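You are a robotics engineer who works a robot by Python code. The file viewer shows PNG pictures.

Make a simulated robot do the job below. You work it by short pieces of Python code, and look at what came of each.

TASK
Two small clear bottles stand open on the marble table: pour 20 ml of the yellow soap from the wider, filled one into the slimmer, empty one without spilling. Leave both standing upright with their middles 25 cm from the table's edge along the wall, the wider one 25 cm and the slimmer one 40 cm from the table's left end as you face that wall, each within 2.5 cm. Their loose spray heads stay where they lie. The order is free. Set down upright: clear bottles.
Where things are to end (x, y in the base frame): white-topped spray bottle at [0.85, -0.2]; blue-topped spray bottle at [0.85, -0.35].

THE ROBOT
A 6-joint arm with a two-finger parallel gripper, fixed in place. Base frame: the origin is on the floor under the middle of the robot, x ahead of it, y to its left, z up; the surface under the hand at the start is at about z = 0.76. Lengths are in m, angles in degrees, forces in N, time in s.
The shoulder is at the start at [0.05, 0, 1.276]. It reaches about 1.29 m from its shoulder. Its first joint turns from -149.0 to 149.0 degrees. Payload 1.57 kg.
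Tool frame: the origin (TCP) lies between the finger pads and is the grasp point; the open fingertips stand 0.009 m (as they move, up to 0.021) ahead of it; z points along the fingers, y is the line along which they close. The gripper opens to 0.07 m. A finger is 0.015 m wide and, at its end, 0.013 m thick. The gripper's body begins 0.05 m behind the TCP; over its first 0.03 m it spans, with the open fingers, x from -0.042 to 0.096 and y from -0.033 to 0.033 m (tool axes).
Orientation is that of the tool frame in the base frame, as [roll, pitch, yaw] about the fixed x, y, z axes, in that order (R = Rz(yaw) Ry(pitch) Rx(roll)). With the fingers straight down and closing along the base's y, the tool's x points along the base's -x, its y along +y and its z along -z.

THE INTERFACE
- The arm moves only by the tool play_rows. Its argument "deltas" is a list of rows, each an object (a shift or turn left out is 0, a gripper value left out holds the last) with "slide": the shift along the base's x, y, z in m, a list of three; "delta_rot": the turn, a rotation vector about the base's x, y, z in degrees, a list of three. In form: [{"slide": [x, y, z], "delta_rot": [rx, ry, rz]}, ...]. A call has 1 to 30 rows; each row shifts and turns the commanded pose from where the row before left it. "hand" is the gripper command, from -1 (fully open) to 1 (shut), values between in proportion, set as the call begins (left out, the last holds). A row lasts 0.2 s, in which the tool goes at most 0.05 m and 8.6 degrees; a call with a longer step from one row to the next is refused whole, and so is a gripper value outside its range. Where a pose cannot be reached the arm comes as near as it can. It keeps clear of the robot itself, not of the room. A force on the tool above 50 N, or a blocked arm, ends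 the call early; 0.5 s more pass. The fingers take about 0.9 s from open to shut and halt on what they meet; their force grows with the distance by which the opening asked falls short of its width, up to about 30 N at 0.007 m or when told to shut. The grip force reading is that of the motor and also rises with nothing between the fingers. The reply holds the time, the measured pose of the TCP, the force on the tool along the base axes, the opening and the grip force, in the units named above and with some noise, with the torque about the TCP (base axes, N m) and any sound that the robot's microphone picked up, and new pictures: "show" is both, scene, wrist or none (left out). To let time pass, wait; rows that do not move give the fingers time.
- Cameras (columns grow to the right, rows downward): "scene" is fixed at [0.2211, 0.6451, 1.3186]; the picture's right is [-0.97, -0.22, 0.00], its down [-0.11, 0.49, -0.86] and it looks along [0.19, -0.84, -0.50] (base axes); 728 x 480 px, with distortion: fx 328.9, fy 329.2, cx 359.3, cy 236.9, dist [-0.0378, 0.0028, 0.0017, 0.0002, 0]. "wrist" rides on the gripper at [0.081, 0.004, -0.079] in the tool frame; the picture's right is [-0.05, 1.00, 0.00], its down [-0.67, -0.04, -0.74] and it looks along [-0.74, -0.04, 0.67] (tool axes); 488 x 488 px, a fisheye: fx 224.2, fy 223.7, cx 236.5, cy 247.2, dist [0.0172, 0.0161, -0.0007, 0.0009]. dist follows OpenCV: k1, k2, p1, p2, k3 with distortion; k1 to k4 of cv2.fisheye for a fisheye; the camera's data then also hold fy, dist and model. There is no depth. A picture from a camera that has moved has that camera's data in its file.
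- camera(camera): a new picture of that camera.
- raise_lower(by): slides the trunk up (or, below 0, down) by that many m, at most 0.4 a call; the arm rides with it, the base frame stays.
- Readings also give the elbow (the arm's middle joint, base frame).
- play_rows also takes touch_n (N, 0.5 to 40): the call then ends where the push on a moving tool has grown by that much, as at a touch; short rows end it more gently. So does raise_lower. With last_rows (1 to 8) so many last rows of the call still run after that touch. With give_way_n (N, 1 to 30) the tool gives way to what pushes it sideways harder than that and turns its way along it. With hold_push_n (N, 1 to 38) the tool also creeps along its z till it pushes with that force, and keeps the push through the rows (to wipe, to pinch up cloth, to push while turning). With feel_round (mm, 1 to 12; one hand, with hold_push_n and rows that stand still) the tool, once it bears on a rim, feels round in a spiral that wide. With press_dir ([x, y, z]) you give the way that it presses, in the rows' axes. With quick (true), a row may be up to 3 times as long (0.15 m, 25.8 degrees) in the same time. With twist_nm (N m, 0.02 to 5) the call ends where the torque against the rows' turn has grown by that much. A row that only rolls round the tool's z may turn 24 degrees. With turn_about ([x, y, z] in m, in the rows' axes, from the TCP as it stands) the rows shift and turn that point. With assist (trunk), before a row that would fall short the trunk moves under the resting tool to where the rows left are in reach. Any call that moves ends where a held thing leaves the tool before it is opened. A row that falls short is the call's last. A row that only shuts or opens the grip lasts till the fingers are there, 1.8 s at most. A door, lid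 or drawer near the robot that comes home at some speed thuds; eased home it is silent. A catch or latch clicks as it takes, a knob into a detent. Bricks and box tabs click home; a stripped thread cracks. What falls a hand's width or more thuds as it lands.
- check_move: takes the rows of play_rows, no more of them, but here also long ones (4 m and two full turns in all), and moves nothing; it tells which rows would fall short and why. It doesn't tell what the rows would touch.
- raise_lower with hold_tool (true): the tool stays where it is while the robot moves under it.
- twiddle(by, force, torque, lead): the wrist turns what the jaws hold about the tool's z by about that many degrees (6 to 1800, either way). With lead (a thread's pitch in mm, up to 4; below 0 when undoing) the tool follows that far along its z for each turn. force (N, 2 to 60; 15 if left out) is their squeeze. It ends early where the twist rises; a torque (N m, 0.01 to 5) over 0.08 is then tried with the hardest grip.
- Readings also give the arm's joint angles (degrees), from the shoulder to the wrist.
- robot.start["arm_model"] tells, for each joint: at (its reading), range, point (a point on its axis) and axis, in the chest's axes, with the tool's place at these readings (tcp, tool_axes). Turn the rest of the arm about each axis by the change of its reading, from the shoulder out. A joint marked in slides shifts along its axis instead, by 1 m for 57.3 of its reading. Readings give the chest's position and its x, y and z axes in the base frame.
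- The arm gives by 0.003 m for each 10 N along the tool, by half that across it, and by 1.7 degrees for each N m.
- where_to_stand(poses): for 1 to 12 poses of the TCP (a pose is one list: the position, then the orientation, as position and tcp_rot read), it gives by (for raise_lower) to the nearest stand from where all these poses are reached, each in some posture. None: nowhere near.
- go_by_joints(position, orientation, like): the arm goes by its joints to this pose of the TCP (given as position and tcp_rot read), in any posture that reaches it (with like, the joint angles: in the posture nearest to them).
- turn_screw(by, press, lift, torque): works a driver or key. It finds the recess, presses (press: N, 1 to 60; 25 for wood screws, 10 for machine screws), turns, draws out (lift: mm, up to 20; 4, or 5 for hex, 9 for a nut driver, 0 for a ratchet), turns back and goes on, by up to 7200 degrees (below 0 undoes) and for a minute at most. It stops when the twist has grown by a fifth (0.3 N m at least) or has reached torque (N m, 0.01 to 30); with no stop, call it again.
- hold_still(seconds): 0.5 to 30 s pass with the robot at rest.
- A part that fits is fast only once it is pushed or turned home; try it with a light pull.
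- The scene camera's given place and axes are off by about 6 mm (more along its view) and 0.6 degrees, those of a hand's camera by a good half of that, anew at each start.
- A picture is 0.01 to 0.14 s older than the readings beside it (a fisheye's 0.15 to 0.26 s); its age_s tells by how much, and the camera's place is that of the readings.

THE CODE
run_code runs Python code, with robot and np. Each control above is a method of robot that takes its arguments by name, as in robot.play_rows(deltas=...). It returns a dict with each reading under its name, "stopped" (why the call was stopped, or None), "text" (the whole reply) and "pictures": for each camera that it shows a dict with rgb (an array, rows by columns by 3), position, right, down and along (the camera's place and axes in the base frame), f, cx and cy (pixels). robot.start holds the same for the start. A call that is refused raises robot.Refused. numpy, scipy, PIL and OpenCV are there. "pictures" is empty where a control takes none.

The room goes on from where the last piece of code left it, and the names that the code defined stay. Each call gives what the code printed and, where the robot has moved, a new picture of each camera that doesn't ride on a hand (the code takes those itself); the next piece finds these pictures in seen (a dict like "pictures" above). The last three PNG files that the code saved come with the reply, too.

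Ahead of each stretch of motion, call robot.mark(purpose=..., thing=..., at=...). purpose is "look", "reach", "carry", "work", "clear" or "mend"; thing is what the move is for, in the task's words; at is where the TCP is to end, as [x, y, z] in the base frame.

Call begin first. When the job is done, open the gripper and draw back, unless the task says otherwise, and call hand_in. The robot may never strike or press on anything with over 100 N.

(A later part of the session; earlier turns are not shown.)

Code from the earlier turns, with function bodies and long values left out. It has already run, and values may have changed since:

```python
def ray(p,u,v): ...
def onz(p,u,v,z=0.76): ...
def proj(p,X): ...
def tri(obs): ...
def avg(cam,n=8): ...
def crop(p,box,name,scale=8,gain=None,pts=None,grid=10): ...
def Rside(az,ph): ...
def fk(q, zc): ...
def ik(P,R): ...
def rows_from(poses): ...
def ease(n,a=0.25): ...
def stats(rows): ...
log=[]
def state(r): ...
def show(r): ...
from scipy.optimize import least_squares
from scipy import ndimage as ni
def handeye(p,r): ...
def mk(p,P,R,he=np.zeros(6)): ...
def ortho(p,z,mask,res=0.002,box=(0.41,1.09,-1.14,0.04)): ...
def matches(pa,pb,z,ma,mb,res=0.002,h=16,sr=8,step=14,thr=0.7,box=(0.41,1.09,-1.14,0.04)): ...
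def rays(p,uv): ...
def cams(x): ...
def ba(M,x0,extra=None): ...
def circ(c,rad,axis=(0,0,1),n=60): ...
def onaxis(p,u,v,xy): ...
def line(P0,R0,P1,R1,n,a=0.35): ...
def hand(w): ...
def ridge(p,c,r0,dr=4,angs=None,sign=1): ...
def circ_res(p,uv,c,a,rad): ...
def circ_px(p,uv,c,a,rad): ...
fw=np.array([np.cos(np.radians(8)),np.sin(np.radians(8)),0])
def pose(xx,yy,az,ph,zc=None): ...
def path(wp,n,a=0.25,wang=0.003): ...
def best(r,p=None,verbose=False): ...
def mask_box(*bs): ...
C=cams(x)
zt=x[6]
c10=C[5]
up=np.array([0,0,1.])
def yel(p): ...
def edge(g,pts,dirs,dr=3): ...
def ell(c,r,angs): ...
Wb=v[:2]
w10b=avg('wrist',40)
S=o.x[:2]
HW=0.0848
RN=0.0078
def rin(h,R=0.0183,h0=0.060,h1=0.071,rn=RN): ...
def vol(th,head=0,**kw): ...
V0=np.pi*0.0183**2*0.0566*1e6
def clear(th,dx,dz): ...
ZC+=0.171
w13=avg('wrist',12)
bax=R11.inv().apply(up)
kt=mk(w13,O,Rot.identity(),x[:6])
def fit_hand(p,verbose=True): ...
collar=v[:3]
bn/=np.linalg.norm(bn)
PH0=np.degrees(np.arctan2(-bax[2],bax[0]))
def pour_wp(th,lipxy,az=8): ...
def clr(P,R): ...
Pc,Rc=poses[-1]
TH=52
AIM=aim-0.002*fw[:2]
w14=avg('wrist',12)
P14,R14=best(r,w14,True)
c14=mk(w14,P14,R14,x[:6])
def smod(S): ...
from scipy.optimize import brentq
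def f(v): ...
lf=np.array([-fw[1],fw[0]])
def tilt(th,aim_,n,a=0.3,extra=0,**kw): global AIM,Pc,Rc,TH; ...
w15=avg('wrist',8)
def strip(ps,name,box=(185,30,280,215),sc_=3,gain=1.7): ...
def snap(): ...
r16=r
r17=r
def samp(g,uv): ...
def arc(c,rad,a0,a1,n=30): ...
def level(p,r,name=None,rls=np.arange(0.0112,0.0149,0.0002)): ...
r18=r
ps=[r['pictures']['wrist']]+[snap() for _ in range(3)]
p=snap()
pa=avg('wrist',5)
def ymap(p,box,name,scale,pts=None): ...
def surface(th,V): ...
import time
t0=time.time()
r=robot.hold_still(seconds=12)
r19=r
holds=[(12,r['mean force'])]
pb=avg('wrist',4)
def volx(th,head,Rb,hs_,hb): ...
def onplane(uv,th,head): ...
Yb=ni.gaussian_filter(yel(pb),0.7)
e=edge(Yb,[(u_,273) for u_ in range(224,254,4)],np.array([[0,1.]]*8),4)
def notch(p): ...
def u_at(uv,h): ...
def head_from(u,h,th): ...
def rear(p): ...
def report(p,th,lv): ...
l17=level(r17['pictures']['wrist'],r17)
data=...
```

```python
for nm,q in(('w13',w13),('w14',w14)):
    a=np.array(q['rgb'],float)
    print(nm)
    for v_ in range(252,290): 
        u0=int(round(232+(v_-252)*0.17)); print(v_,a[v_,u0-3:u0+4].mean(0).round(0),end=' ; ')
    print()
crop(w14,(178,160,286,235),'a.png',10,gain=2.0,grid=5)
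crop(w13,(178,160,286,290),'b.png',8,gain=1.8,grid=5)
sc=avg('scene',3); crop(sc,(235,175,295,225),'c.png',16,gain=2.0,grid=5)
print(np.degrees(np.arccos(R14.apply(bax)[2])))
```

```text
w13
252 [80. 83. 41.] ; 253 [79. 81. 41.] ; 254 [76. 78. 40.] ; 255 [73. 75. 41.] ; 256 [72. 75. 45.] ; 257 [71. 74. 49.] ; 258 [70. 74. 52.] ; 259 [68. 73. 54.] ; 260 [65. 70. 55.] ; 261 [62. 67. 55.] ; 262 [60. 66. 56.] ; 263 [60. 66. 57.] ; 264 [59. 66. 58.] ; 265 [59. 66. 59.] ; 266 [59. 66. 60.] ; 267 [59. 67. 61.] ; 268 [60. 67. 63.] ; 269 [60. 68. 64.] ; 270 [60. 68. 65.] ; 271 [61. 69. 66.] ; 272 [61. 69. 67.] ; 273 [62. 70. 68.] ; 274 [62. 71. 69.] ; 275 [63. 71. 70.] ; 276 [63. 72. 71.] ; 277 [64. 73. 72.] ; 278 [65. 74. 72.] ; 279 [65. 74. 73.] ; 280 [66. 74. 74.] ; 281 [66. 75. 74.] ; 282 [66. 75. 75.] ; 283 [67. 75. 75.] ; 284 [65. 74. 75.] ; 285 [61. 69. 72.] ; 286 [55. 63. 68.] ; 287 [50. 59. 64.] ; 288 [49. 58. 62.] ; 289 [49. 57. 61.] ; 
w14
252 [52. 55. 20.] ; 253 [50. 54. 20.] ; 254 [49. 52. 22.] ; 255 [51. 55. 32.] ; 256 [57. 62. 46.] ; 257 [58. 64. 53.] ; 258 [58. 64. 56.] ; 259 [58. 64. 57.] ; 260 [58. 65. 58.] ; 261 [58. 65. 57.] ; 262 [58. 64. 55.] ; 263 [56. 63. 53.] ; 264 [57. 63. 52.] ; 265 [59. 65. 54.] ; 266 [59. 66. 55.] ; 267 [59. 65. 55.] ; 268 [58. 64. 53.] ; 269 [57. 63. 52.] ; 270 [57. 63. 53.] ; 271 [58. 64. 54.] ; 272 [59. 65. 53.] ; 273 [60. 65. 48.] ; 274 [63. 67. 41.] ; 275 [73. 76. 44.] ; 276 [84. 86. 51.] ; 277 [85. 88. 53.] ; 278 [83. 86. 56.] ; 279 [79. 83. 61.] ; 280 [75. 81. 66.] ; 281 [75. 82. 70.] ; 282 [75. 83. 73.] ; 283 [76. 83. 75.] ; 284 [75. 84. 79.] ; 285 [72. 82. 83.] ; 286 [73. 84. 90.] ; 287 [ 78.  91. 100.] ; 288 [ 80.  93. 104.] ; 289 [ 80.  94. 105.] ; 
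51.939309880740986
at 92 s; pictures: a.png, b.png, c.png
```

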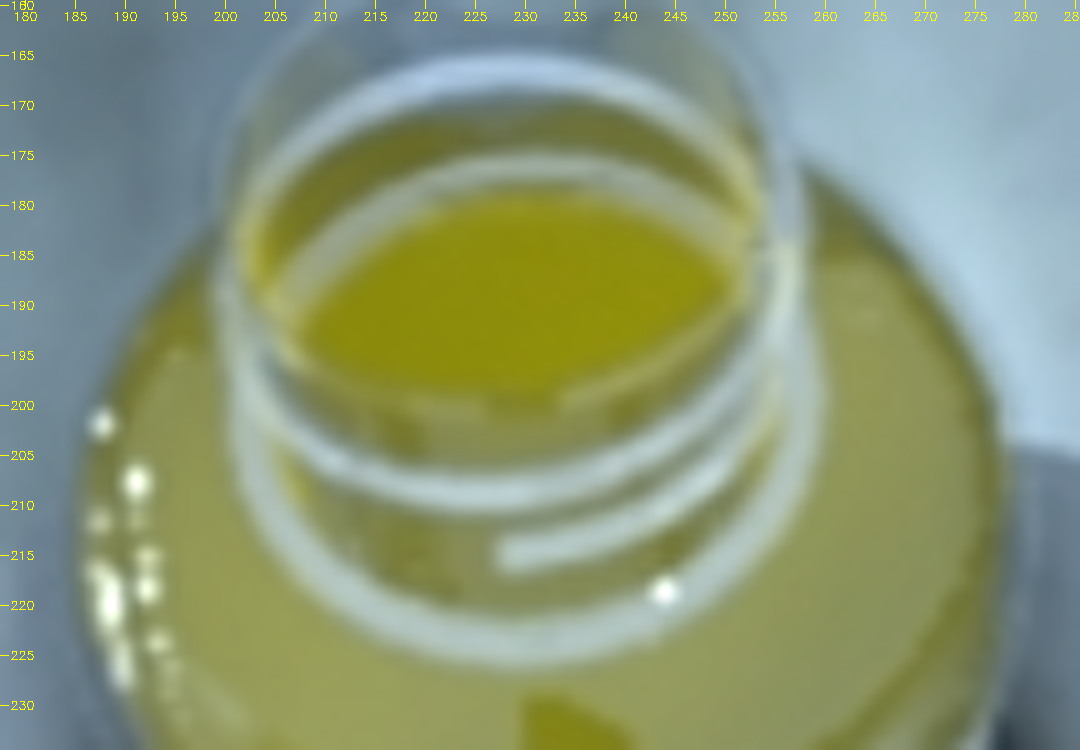

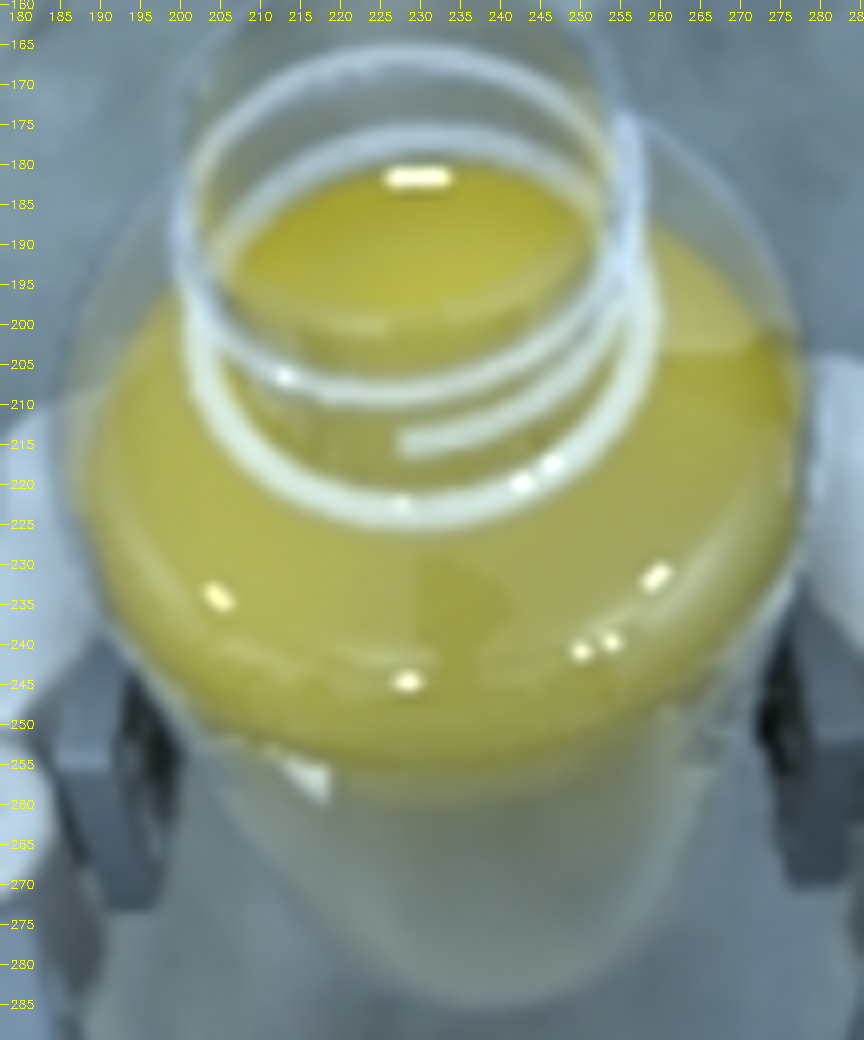

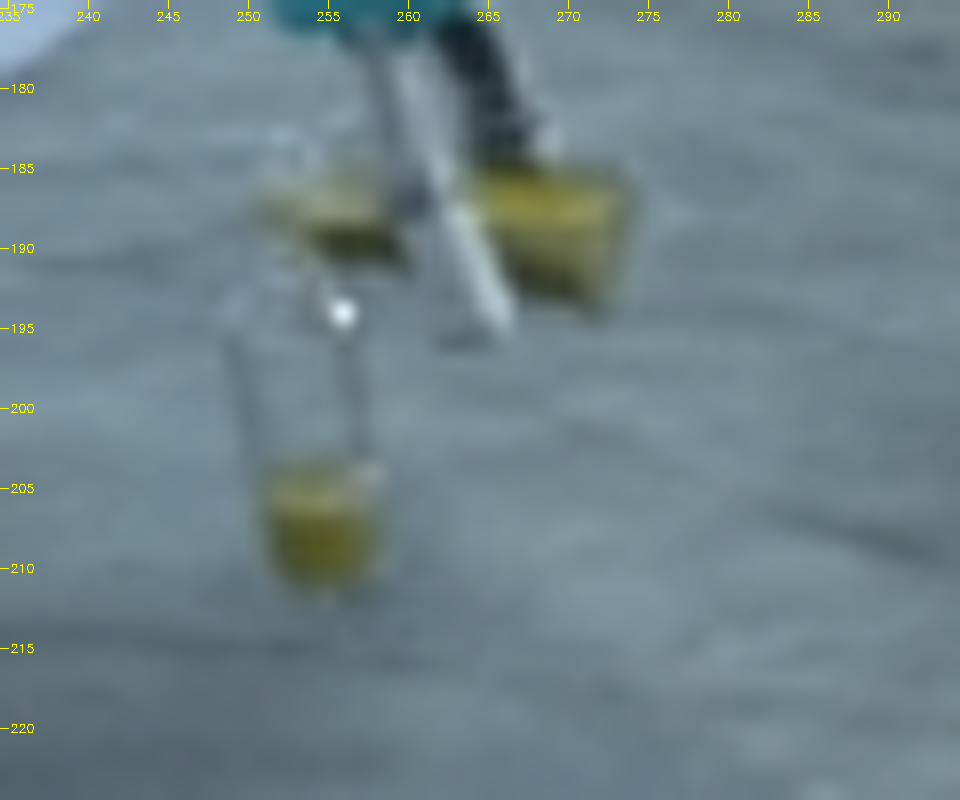

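```python
def h_top(v_,r_):
    return brentq(lambda h:proj(kt,collar+(h-0.0715)*bax-r_*bn)[0,1]-v_,-0.03,0.08)
for r_ in(0.018,0.0184,0.0188): print(r_,[round(h_top(v_,r_)*1e3,1) for v_ in(255.5,260,274.7,284.8)],round(h_top(285.6,r_+.0006)*1e3,1),'head',round(1e3*head_from(-r_,h_top(274.7,r_),51.94),2))
wl=[(261,185.7),(266,185.8),(270,190),(273,197),(274.7,205),(275,212),(198,194),(195,195),(191.5,200),(189.3,208)]
for hd in(-0.009,-0.010,-0.011,-0.012):
    q=np.array([onplane(a,51.94,hd) for a in wl]); print(hd,[(float(a[0]),round(float(np.hypot(a[1],a[2])),1)) for a in q])
# silhouettes -> shoulder profile
Y14=ni.gaussian_filter(np.array(w14['rgb'])[...,2],0.6)
g0=np.array([(260,178),(263,180.5),(268,186),(272,191.5),(275.5,199),(197,184.5),(194,189),(190,196),(187,205)],float)
e14=edge(Y14,g0,g0-[232,215],2.5)
G10=ni.gaussian_filter(np.array(w10b['rgb'])[...,2],0.5)
g1=np.array([(204.5,117),(206,112),(209,107),(213,103.5),(249,101.3),(253,103.5),(256.5,107),(259,112),(260,117)],float); e10=edge(G10,g1,g1-[232,124],2)
def prof(h,R,h0,h1,rn=0.0085):
    t=np.clip((h-h0)/(h1-h0),0,1); return rn+(R-rn)*np.sqrt(1-t**2)
def sil(cam,e,c,a,par):
    out=[]
    for d in rays(cam,e):
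        X=cam['position']+np.outer(np.linspace(0.06,0.19,2600),d)-c; h=X@a+0.0715; r_=np.linalg.norm(X-np.outer(X@a,a),axis=1)
        hh=np.linspace(0.04,par[2],300); pr=prof(hh,*par); k=(h>0.04)&(h<0.08)
        D=np.hypot(h[k][:,None]-hh,r_[k][:,None]-pr).min(1)*np.where((r_[k]<prof(h[k],*par))&(h[k]<par[2]),-1,1); out.append(D.min())
    return np.array(out)*1e3
o=least_squares(lambda v:np.r_[sil(kt,e14,collar,bax,v)+0.4,sil(c10,e10,np.r_[Wb,zt+0.0715],up,v),(v[0]-0.019)*5e3],[0.019,0.06,0.0715],x_scale=1e-3,diff_step=2e-3); print(o.x,o.fun.round(2))
Rr,h0,h1=o.x
def vol2(th,head,Rb,hs_,hb):
    h=np.linspace(hb,HW,3200); r_=np.where(h<hs_,np.minimum(Rb,prof(h,0.0184,h0,h1-.0006,RN)),prof(h,0.0184,h0,h1-.0006,RN)); t=np.radians(th)
    u=RN+((h-HW)*np.cos(t)-head)/np.sin(t); c=np.clip(u/r_,-1,1)
    return np.trapezoid(r_**2*(np.arccos(c)-c*np.sqrt(1-c*c)),h)*1e6
for par in((.0153,.062,.003),(.0153,.060,.003),(.0184,.06,.001)):
    V=vol2(0.01,0.0576-HW,*par); print(par,V.round(1),vol2(0.01,0.0715-HW,*par).round(1),vol2(0.01,0,*par).round(1),[round(1e3*brentq(lambda q:vol2(t_,q,*par)-V,-.03,.02),2) for t_ in(51.94,65.9,72.7)])
```

```text
0.018 [61.7, 55.8, 29.0, -1.4] -0.9 head -14.11
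0.0184 [63.0, 57.2, 30.8, 1.0] 1.5 head -12.66
0.0188 [64.3, 58.6, 32.6, 3.3] 3.9 head -11.21
-0.009 [(68.9, 13.4), (68.9, 15.1), (67.5, 16.0), (65.2, 16.7), (62.6, 17.0), (60.2, 17.1), (67.3, 13.7), (67.0, 14.8), (65.5, 16.0), (62.9, 17.0)]
-0.01 [(68.1, 13.8), (68.0, 15.5), (66.6, 16.4), (64.3, 16.9), (61.6, 17.3), (59.2, 17.3), (66.4, 14.2), (66.2, 15.3), (64.6, 16.5), (61.9, 17.4)]
-0.011 [(67.2, 14.3), (67.1, 15.8), (65.8, 16.8), (63.4, 17.2), (60.7, 17.4), (58.3, 17.4), (65.5, 14.6), (65.3, 15.7), (63.7, 16.8), (61.0, 17.7)]
-0.012 [(66.4, 14.6), (66.3, 16.2), (64.9, 17.1), (62.5, 17.5), (59.8, 17.7), (57.3, 17.7), (64.7, 15.2), (64.4, 16.1), (62.8, 17.3), (60.1, 18.1)]
[0.01900125 0.06059527 0.07209272] [ 0.25  0.14  0.   -0.05  0.07  0.08 -0.01  0.06  0.04 -1.11  0.2  -0.21
  0.01  0.26  0.31  0.01]
(0.0153, 0.062, 0.003) 40.2 51.0 53.5 [-10.81, -3.11, 1.09]
(0.0153, 0.06, 0.003) 40.2 51.6 54.2 [-11.07, -3.34, 0.89]
(0.0184, 0.06, 0.001) 60.2 72.5 75.0 [-9.62, -1.43, 2.98]
at 92 s; pictures: none, as the robot has not moved
```

```python
def tilt_seq(ths,aim_,**kw):
    global TH,AIM,Pc,Rc
    n=len(ths); poses=[pose(*pour_wp(t,AIM+(aim_-AIM)*min(1,i/5))) for i,t in enumerate([TH]+list(ths))]
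    r=robot.play_rows(deltas=rows_from(poses),**kw); log.append(r)
    TH,AIM=ths[-1],np.array(aim_); Pc,Rc=poses[-1]
    print('t',r['t'],r['position'],r['tcp_rot'],r['wrist_force'],r['gripper_width'],r['stopped'])
    return r
A5=S-0.0013*fw[:2]-0.0005*lf
r=tilt_seq(np.interp(np.arange(1,26),[0,10,25],[79,81.7,83]),A5,show='wrist'); r20=r
ps=[r['pictures']['wrist']]+[snap() for _ in range(3)]
strip(ps,'a.png',sc_=4); lv=level(ps[-1],r,'b.png'); report(ps[-1],82.7,lv)
```

```text
t 100.2 [0.7931, -0.3569, 0.8584] [179.9, 15.6, 8.0] [0.2, -0.3, -0.3] 0.0363 None
tilt 82.9 level 25.5 mm r 11.8 vol 10.3 lip rel [ 2.  -0.   9.9] dS [-2.2 -0.2]
th 82.7 lv 25.5 notch 211.0 211.3 head 4.61 rear 266.2 head 3.80  | tot 43.0 41.2  | tot 59.2 57.1
at 101 s; pictures: scene, a.png, b.png
```

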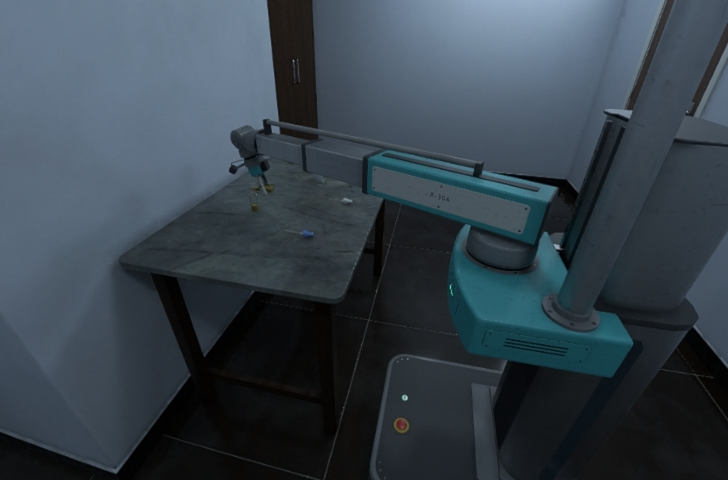

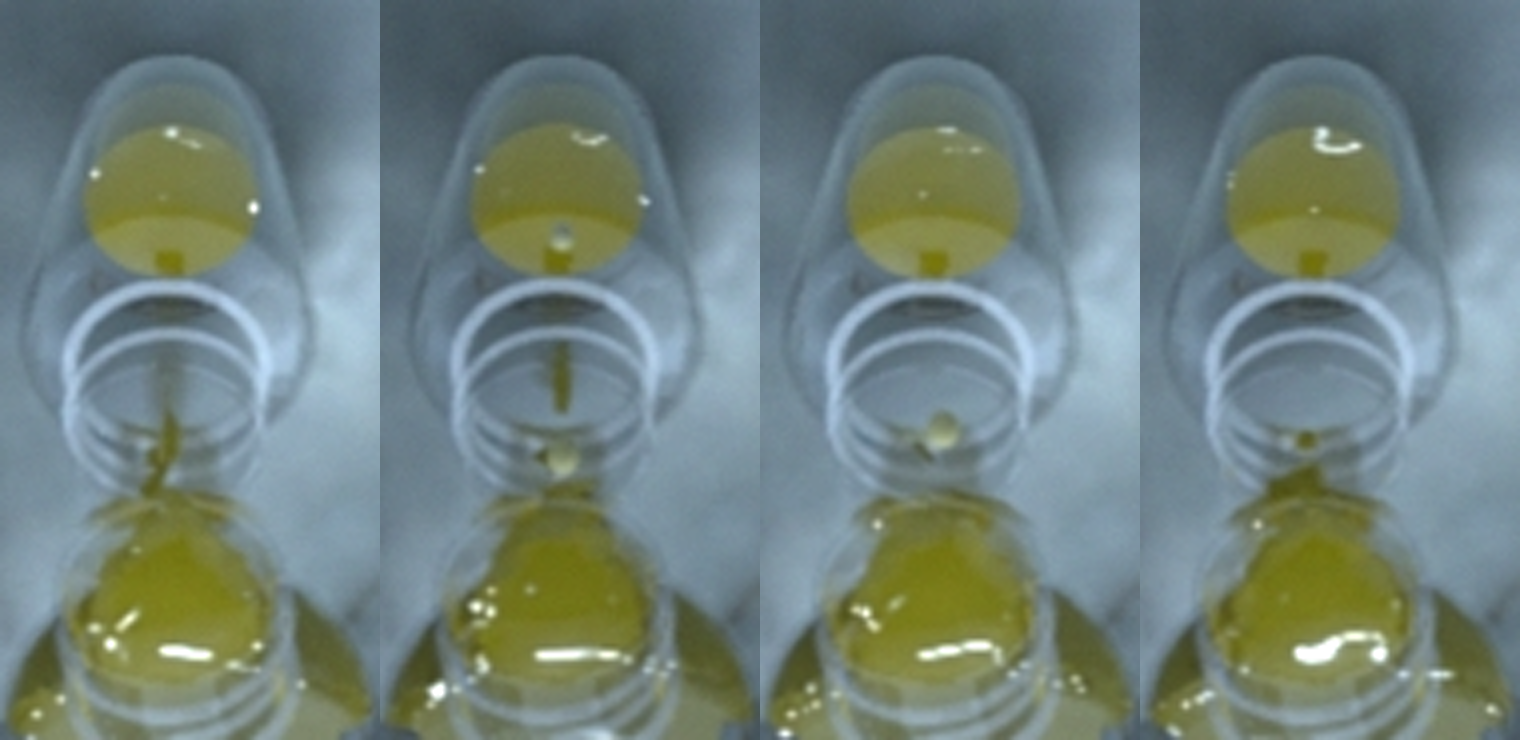

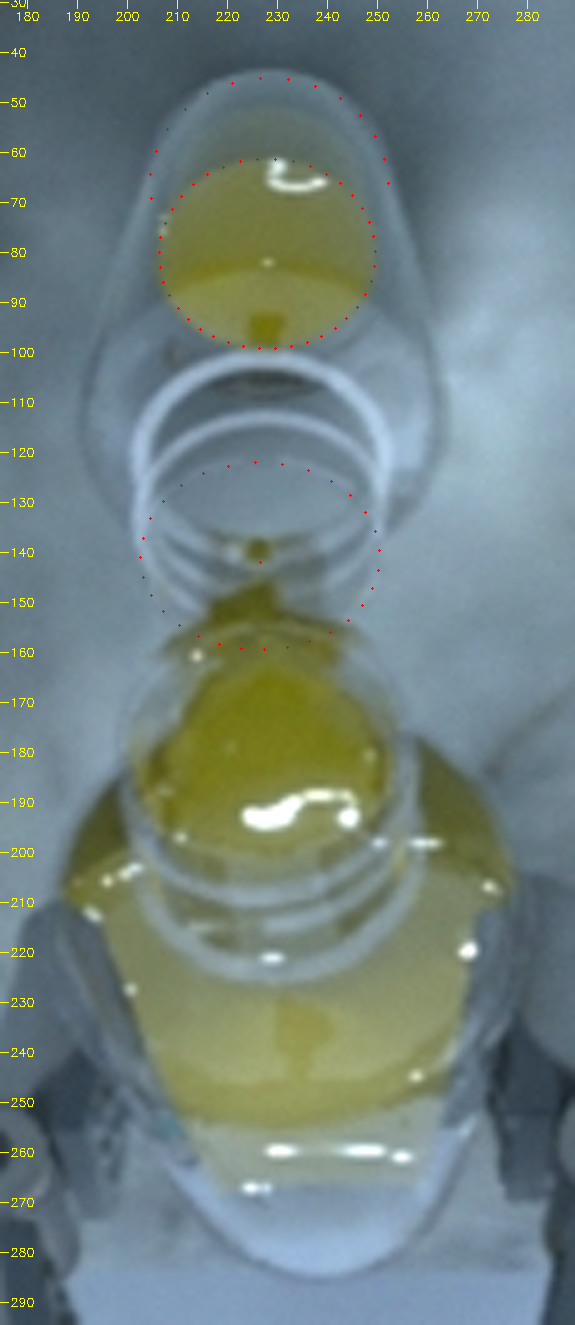

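```python
r=tilt_seq(np.linspace(83,85,16)[1:],A5)
r=robot.hold_still(seconds=9); show(r); r21=r; holds.append((9,r['mean force']))
ps=[snap() for _ in range(3)]
strip(ps,'a.png',sc_=4); lv=level(ps[-1],r,'b.png')
for q in ps: report(q,84.8,lv)
```

```text
t 106.5 [0.795, -0.3565, 0.8601] [179.8, 17.8, 8.0] [0.6, 0.2, -0.1] 0.0363 None
t: 115.6
position: [0.795, -0.3565, 0.8601]
tcp_rot: [179.8, 17.8, 8.0]
wrist_force: [-0.2, -0.4, -0.6]
mean force: [-0.03, 0.02, -0.43]
moment: [0.02, 0.01, 0.02]
gripper_width: 0.0363
finger_force: 16.0
joint angles: [23.5, 0.0, 11.3, 11.3, -9.7, -104.8, 147.2]
elbow: [0.7574, -0.3071, 1.0363]
trunk travel left (down, up): [-0.532, 0.438]
chest position: [0.0006, 0.0003, 1.0363]
chest axes: [[1.0, 0.0, -0.0002], [0.0, 1.0, 0.0], [0.0002, 0.0, 1.0]]
tilt 84.9 level 34.5 mm r 11.8 vol 14.2 lip rel [2.7 0.8 9.5] dS [-1.2 -1. ]
th 84.8 lv 34.5 notch 208.4 205.0 head 3.45 rear 260.8 head 3.33  | tot 40.5 40.2  | tot 57.5 57.2
th 84.8 lv 34.5 notch 208.9 204.8 head 3.51 rear 260.8 head 3.33  | tot 40.6 40.2  | tot 57.6 57.1
th 84.8 lv 34.5 notch 208.2 205.0 head 3.40 rear 260.8 head 3.34  | tot 40.4 40.2  | tot 57.3 57.2
at 116 s; pictures: scene, a.png, b.png
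```

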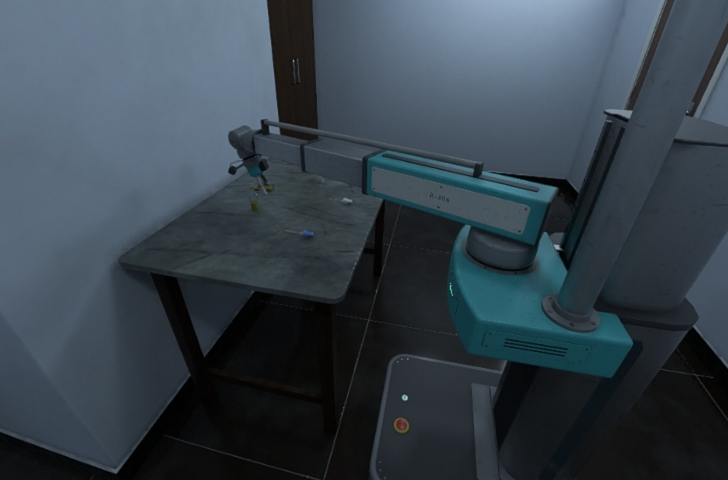

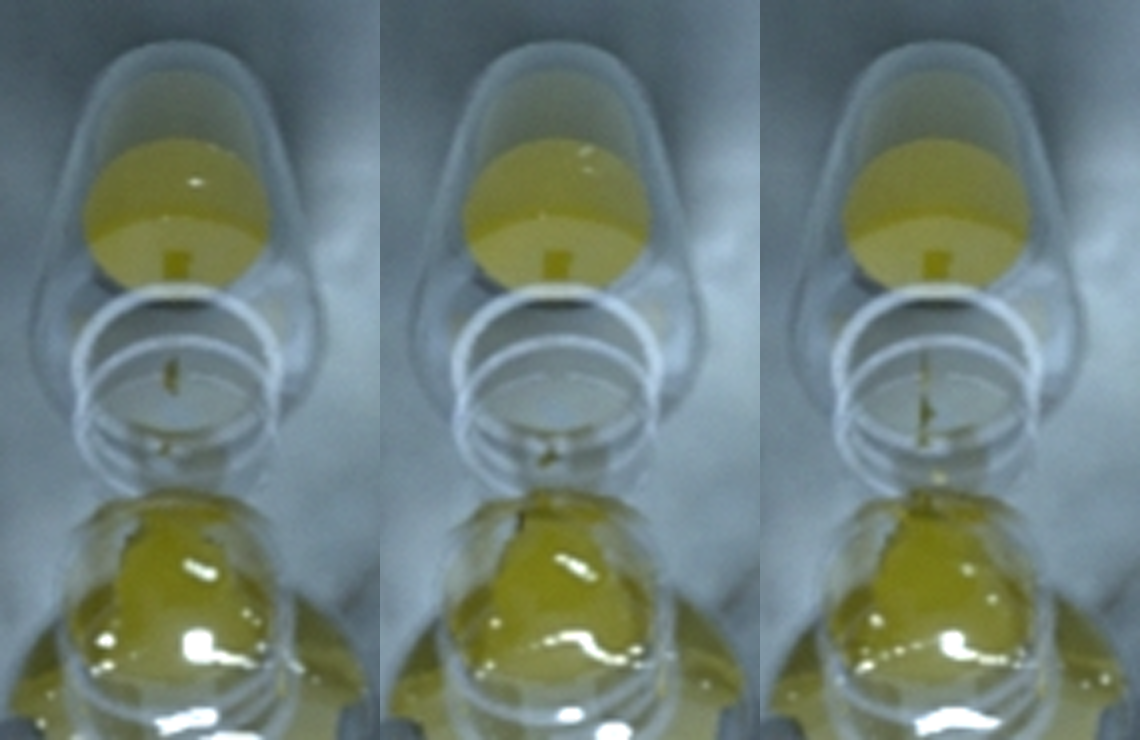

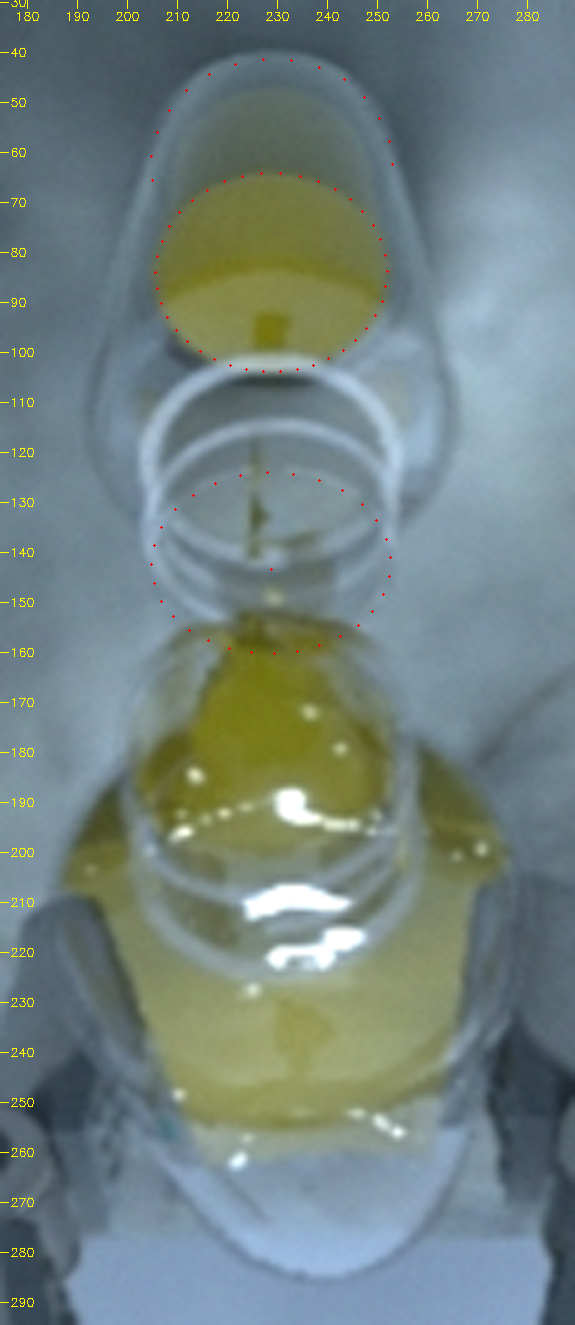

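```python
A6=S-0.0013*fw[:2]-0.0008*lf
r=tilt_seq(np.interp(np.arange(1,31),[0,12,30],[85,87,88.2]),A6,show='wrist'); r22=r
ps=[r['pictures']['wrist']]+[snap() for _ in range(2)]
strip(ps,'a.png',box=(175,20,290,215),sc_=4); lv=level(ps[-1],r,'b.png')
print(r['joint angles'])
```

```text
t 125.1 [0.7944, -0.357, 0.8634] [179.9, 21.3, 7.9] [0.4, -0.4, -1.5] 0.0363 None
tilt 88.5 level 40.5 mm r 11.8 vol 16.8 lip rel [ 1.7 -0.2 10.2] dS [-2.4 -0.6]
[23.3, 0.0, 11.5, 11.5, -11.4, -108.0, 146.9]
at 126 s; pictures: scene, a.png, b.png
```

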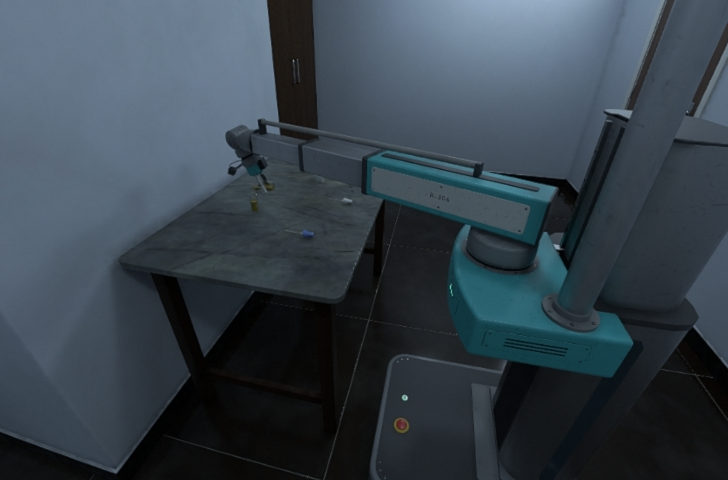

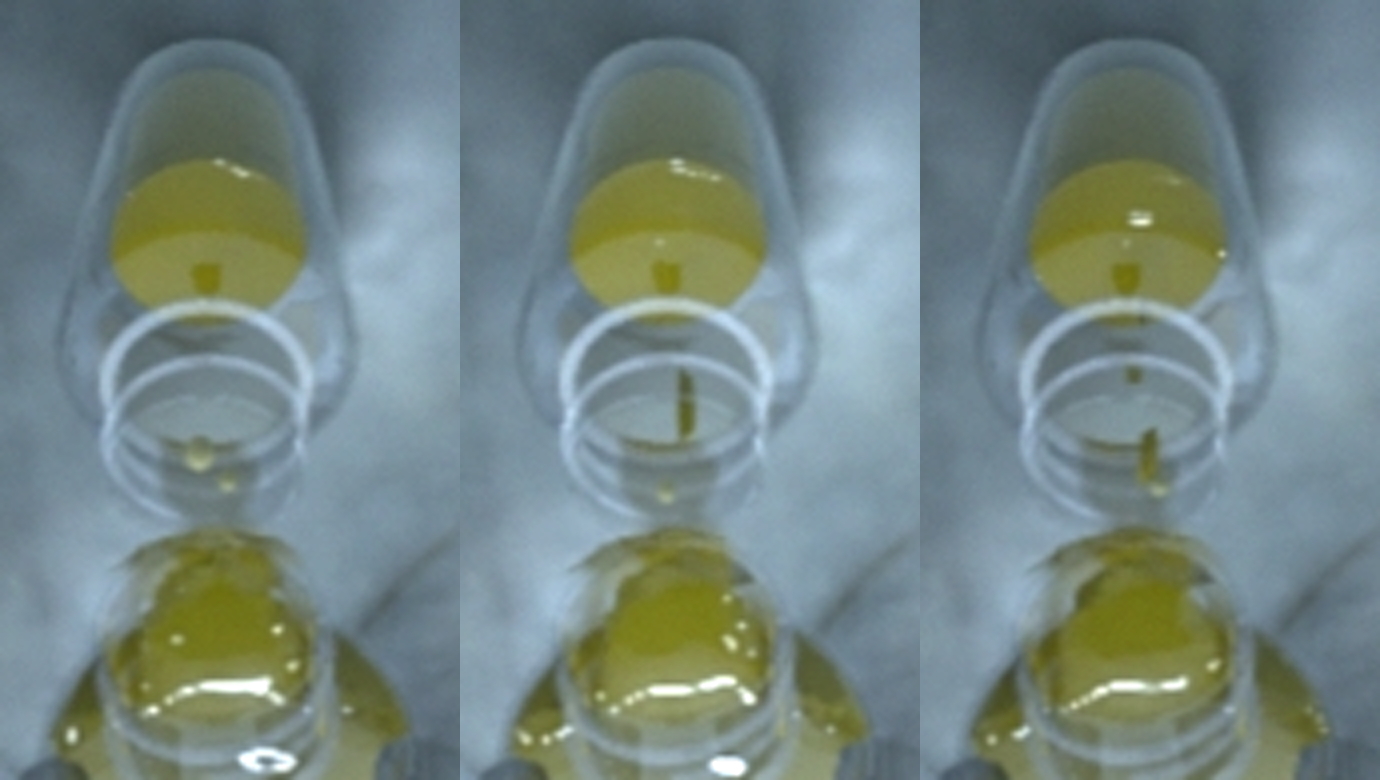

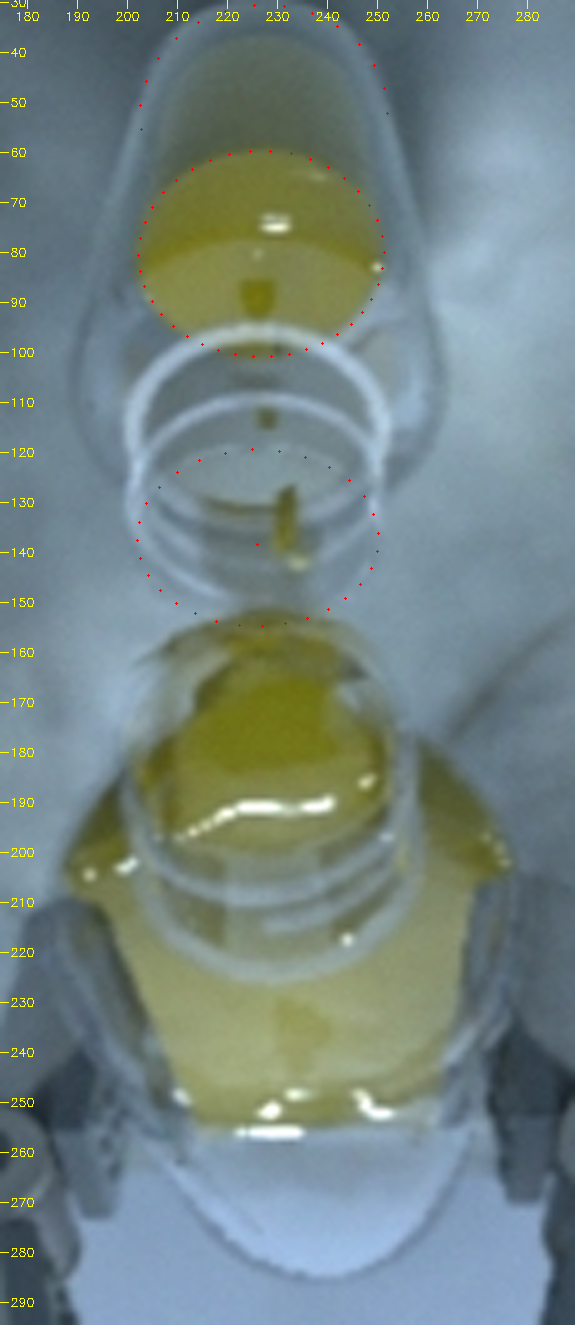

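```python
A7=S-0.0005*fw[:2]-0.0006*lf
r=tilt_seq(np.linspace(88.2,89.2,26)[1:],A7,show='wrist'); q=r['pictures']['wrist']; lv=level(q,r,rls=[0.0118]); hist=[q]
for k in range(6):
    if lv>=0.0468: break
    sec=float(np.clip((0.0472-lv)/0.0006,1,5))
    r=robot.hold_still(seconds=sec); holds.append((sec,r['mean force'])); q=snap(); lv=level(q,r,rls=[0.0118]); hist.append(q)
r23=r
if lv>=0.046:
    r=tilt(74,S-0.0015*fw[:2]-0.0004*lf,8,0.35,extra=5,show='wrist'); r24=r
    ps=[r['pictures']['wrist']]+[snap() for _ in range(2)]
    strip(ps,'a.png',box=(175,20,290,215),sc_=4); level(ps[-1],r,'b.png')
level(q,r23,'c.png'); print(holds)
```

```text
t 133.2 [0.7951, -0.3577, 0.8654] [179.9, 22.2, 8.0] [0.9, -1.1, -0.6] 0.0363 None
tilt 89.5 level 45.5 mm r 11.8 vol 19.0 lip rel [ 3.2 -0.2 10.9] dS [-3.  -0.4]
tilt 89.5 level 47.0 mm r 11.8 vol 19.7 lip rel [ 3.4 -0.2 10.9] dS [-3.2 -0.4]
t 139.2 [0.7943, -0.3576, 0.8523] [179.7, 6.8, 8.0] [-0.4, -0.1, -0.1] 0.0363 None
tilt 74.0 level 50.8 mm r 14.8 vol 33.5 lip rel [ 1.7  0.4 12.2] dS [-1.8 -0.6]
tilt 89.5 level 47.0 mm r 11.8 vol 19.7 lip rel [ 3.4 -0.2 10.9] dS [-3.2 -0.4]
[(12, [-0.02, -0.02, -0.52]), (9, [-0.03, 0.02, -0.43]), (2.833333333333334, [0.01, -0.14, -0.37])]
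at 140 s; pictures: scene, a.png, b.png, c.png
```

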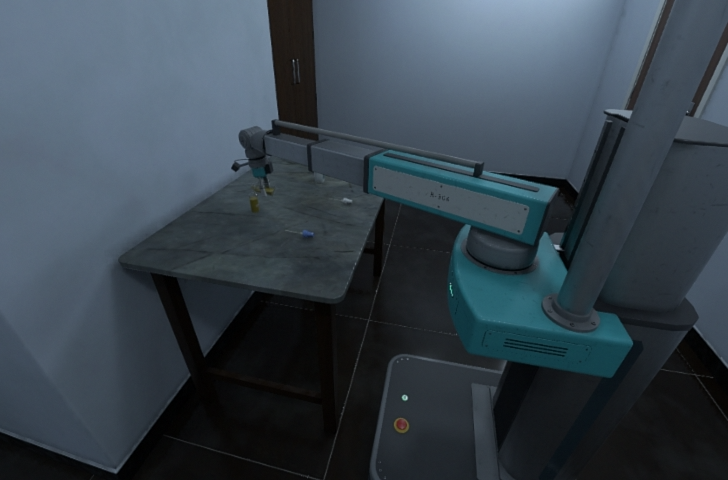

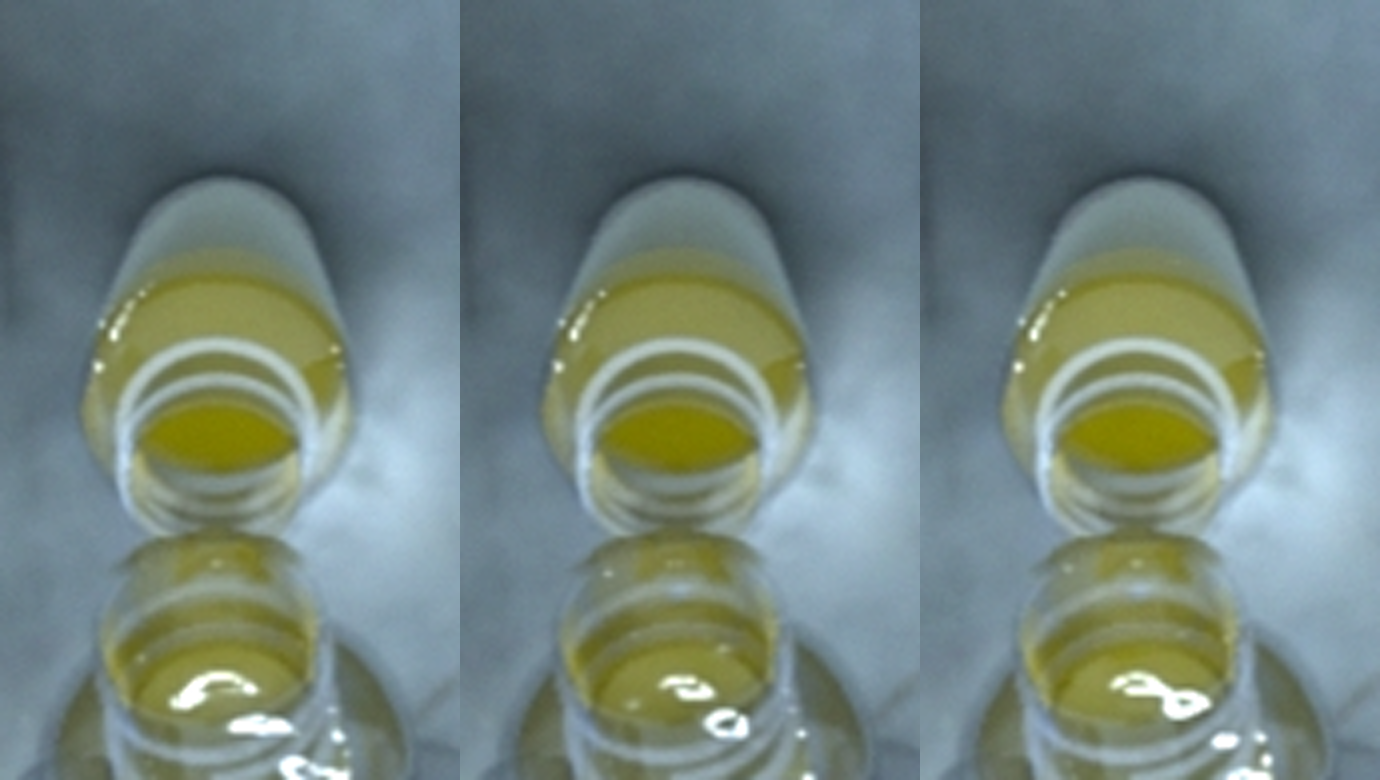

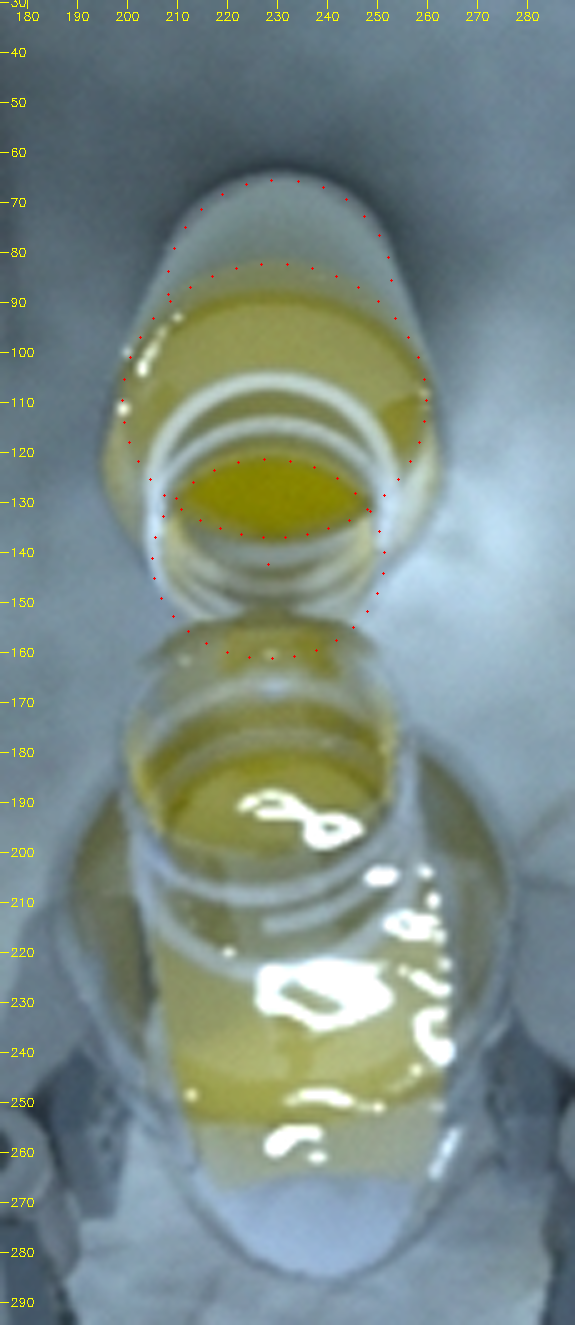

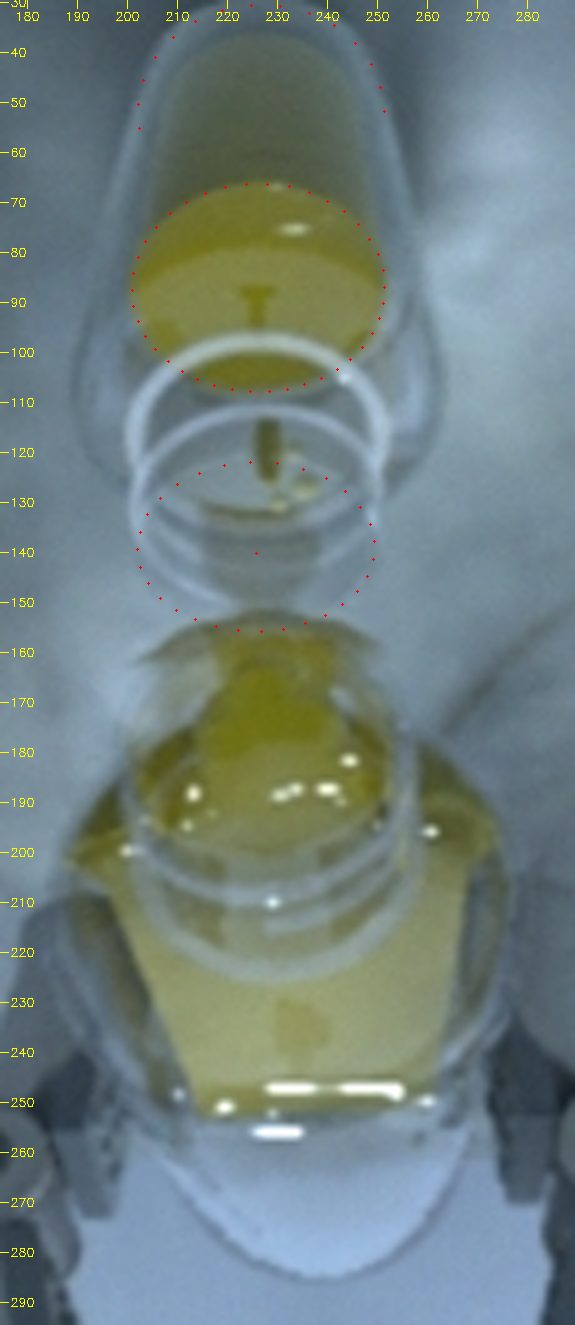

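```python
pc=avg('wrist',6); level(pc,r24,'b.png',rls=np.arange(0.0138,0.0153,0.0002)); fit_hand(pc)
crop(pc,(0,0,488,488),'a.png',2,gain=1.6,grid=40)
print('tube tip',tri([(C[0],367,218),(c14,120,288)]))
T=np.array([0.85,-0.2]); Rf=Rside(8,PH0); gT=T-Rf.apply(collar)[:2]-[0.001,0.0008]
wp=[pour_wp(TH,AIM),pour_wp(62,AIM-0.001*fw[:2]),pour_wp(48,S-0.006*fw[:2]+[0,0.003]),[0.828,-0.29,8,40],[*gT,8,PH0]]
poses=[pose(*p) for p in path(wp,20,0.3)]; rows=rows_from(poses); print(stats(rows),robot.check_move(deltas=rows)['text'],np.round([clr(*p) for p in poses],3))
```

```text
tilt 74.0 level 50.5 mm r 15.0 vol 34.3 lip rel [ 1.7  0.4 12.2] dS [-1.8 -0.6]
collar in hand [ 0.0351  0.0002 -0.0127  0.0099] shift mm [-0.29 -0.25 -0.69] 0.79 20
tube tip (array([ 0.6662044 , -0.22334048,  0.77358609]), [array([-0.8, -0.3]), array([-1.8,  0.6])])
(20, np.float64(0.01849040252028305), np.float64(6.277772704562718)) every row is in reach [0.006 0.006 0.006 0.007 0.008 0.012 0.018 0.023 0.026 0.027 0.029 0.035
 0.048 0.062 0.078 0.096 0.112 0.128 0.139 0.147 0.15 ]
at 144 s; pictures: scene, b.png, a.png
```

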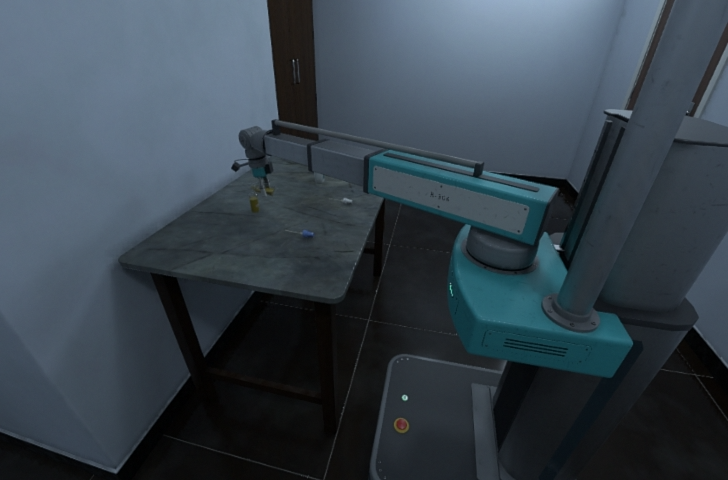

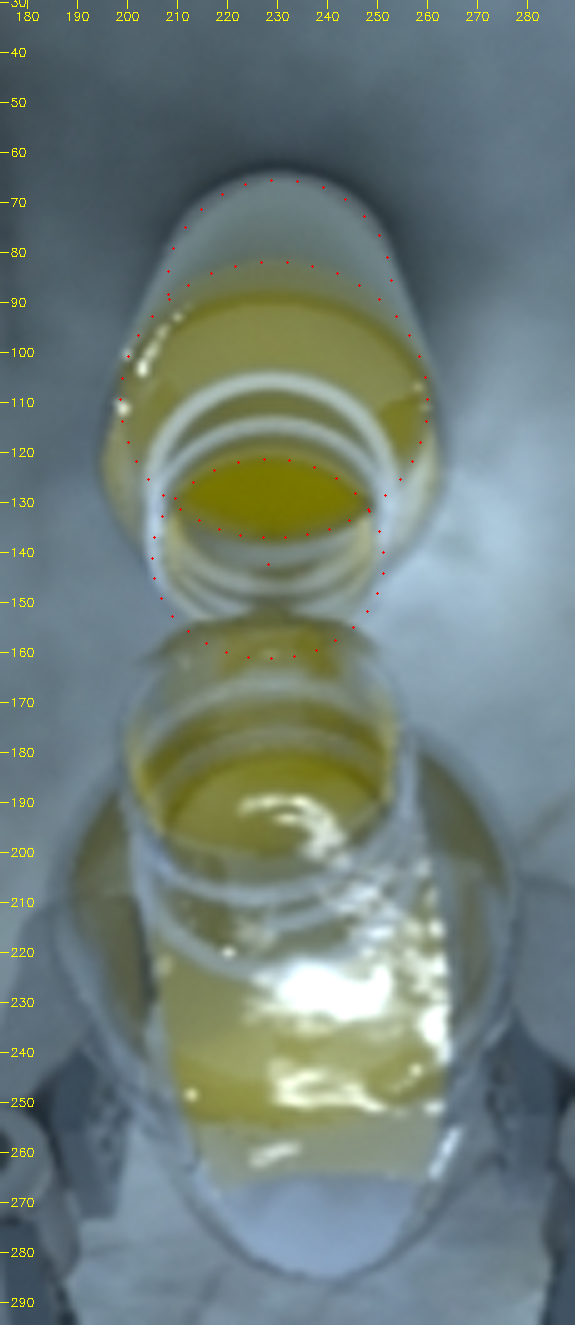

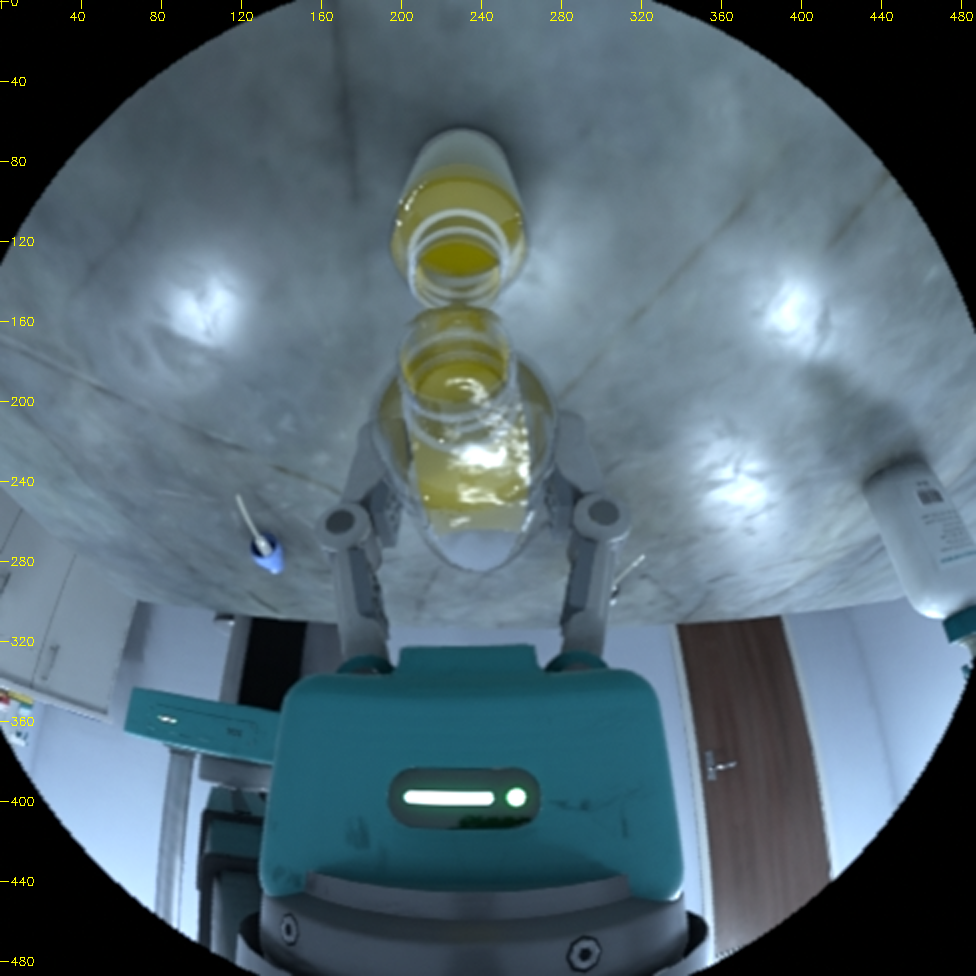

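```python
robot.mark(purpose='carry',thing='wider bottle with yellow soap',at=[float(gT[0]),float(gT[1]),0.794])
r=robot.play_rows(deltas=rows); show(r); Pc,Rc=poses[-1]; r25=r
pd_=snap(); fit_hand(pd_)
r=robot.raise_lower(by=-0.16); show(r); ZC-=0.16; Pc=Pc-[0,0,0.16]; r26=r
pe=avg('wrist',4); fit_hand(pe)
for rr,q in((r25,pd_),(r26,pe)):
    P,R=best(rr,q); print('base',(P+R.apply(collar-0.0715*bax)-[0,0,zt]).round(4),'axis',R.apply(bax).round(4))
crop(pd_,(0,0,488,488),'a.png',2,gain=1.6,grid=40); crop(pe,(0,0,488,488),'b.png',2,gain=1.6,grid=40)
```

```text
t: 148.8
position: [0.8491, -0.2008, 0.9642]
tcp_rot: [179.4, -67.3, 8.2]
wrist_force: [0.3, -0.6, 0.4]
moment: [0.01, 0.0, -0.02]
gripper_width: 0.0363
finger_force: 17.0
joint angles: [19.6, 0.0, 5.4, 5.4, 47.7, -34.9, 126.5]
elbow: [0.5853, -0.1868, 1.0368]
joints allow a turn about the tool's z of: [40.0, -300.0]
trunk travel left (down, up): [-0.532, 0.438]
chest position: [-0.0, -0.0007, 1.0366]
chest axes: [[1.0, 0.0, -0.0001], [0.0, 1.0, 0.0], [0.0001, 0.0, 1.0]]
collar in hand [ 0.0351  0.0003 -0.0127  0.0098] shift mm [-0.29 -0.19 -0.69] 0.22 24
t: 151.6
position: [0.8486, -0.1999, 0.8051]
tcp_rot: [179.8, -67.0, 8.1]
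wrist_force: [0.2, -0.2, -0.7]
moment: [-0.02, 0.01, 0.03]
gripper_width: 0.0363
finger_force: 16.9
joint angles: [19.6, 0.0, 5.4, 5.4, 47.5, -35.1, 126.8]
elbow: [0.5817, -0.1895, 0.877]
trunk travel left (down, up): [-0.372, 0.598]
chest position: [-0.0002, 0.0002, 0.8767]
chest axes: [[1.0, 0.0, -0.0001], [0.0, 1.0, 0.0], [0.0001, 0.0, 1.0]]
collar in hand [ 0.0351  0.0003 -0.0127  0.0098] shift mm [-0.29 -0.18 -0.7 ] 0.13 24
base [ 0.8514 -0.2013  0.1708] axis [-0.0017  0.0016  1.    ]
base [ 0.8508 -0.2009  0.0108] axis [ 2.7e-03 -4.0e-04  1.0e+00]
at 152 s; pictures: scene, a.png, b.png
```

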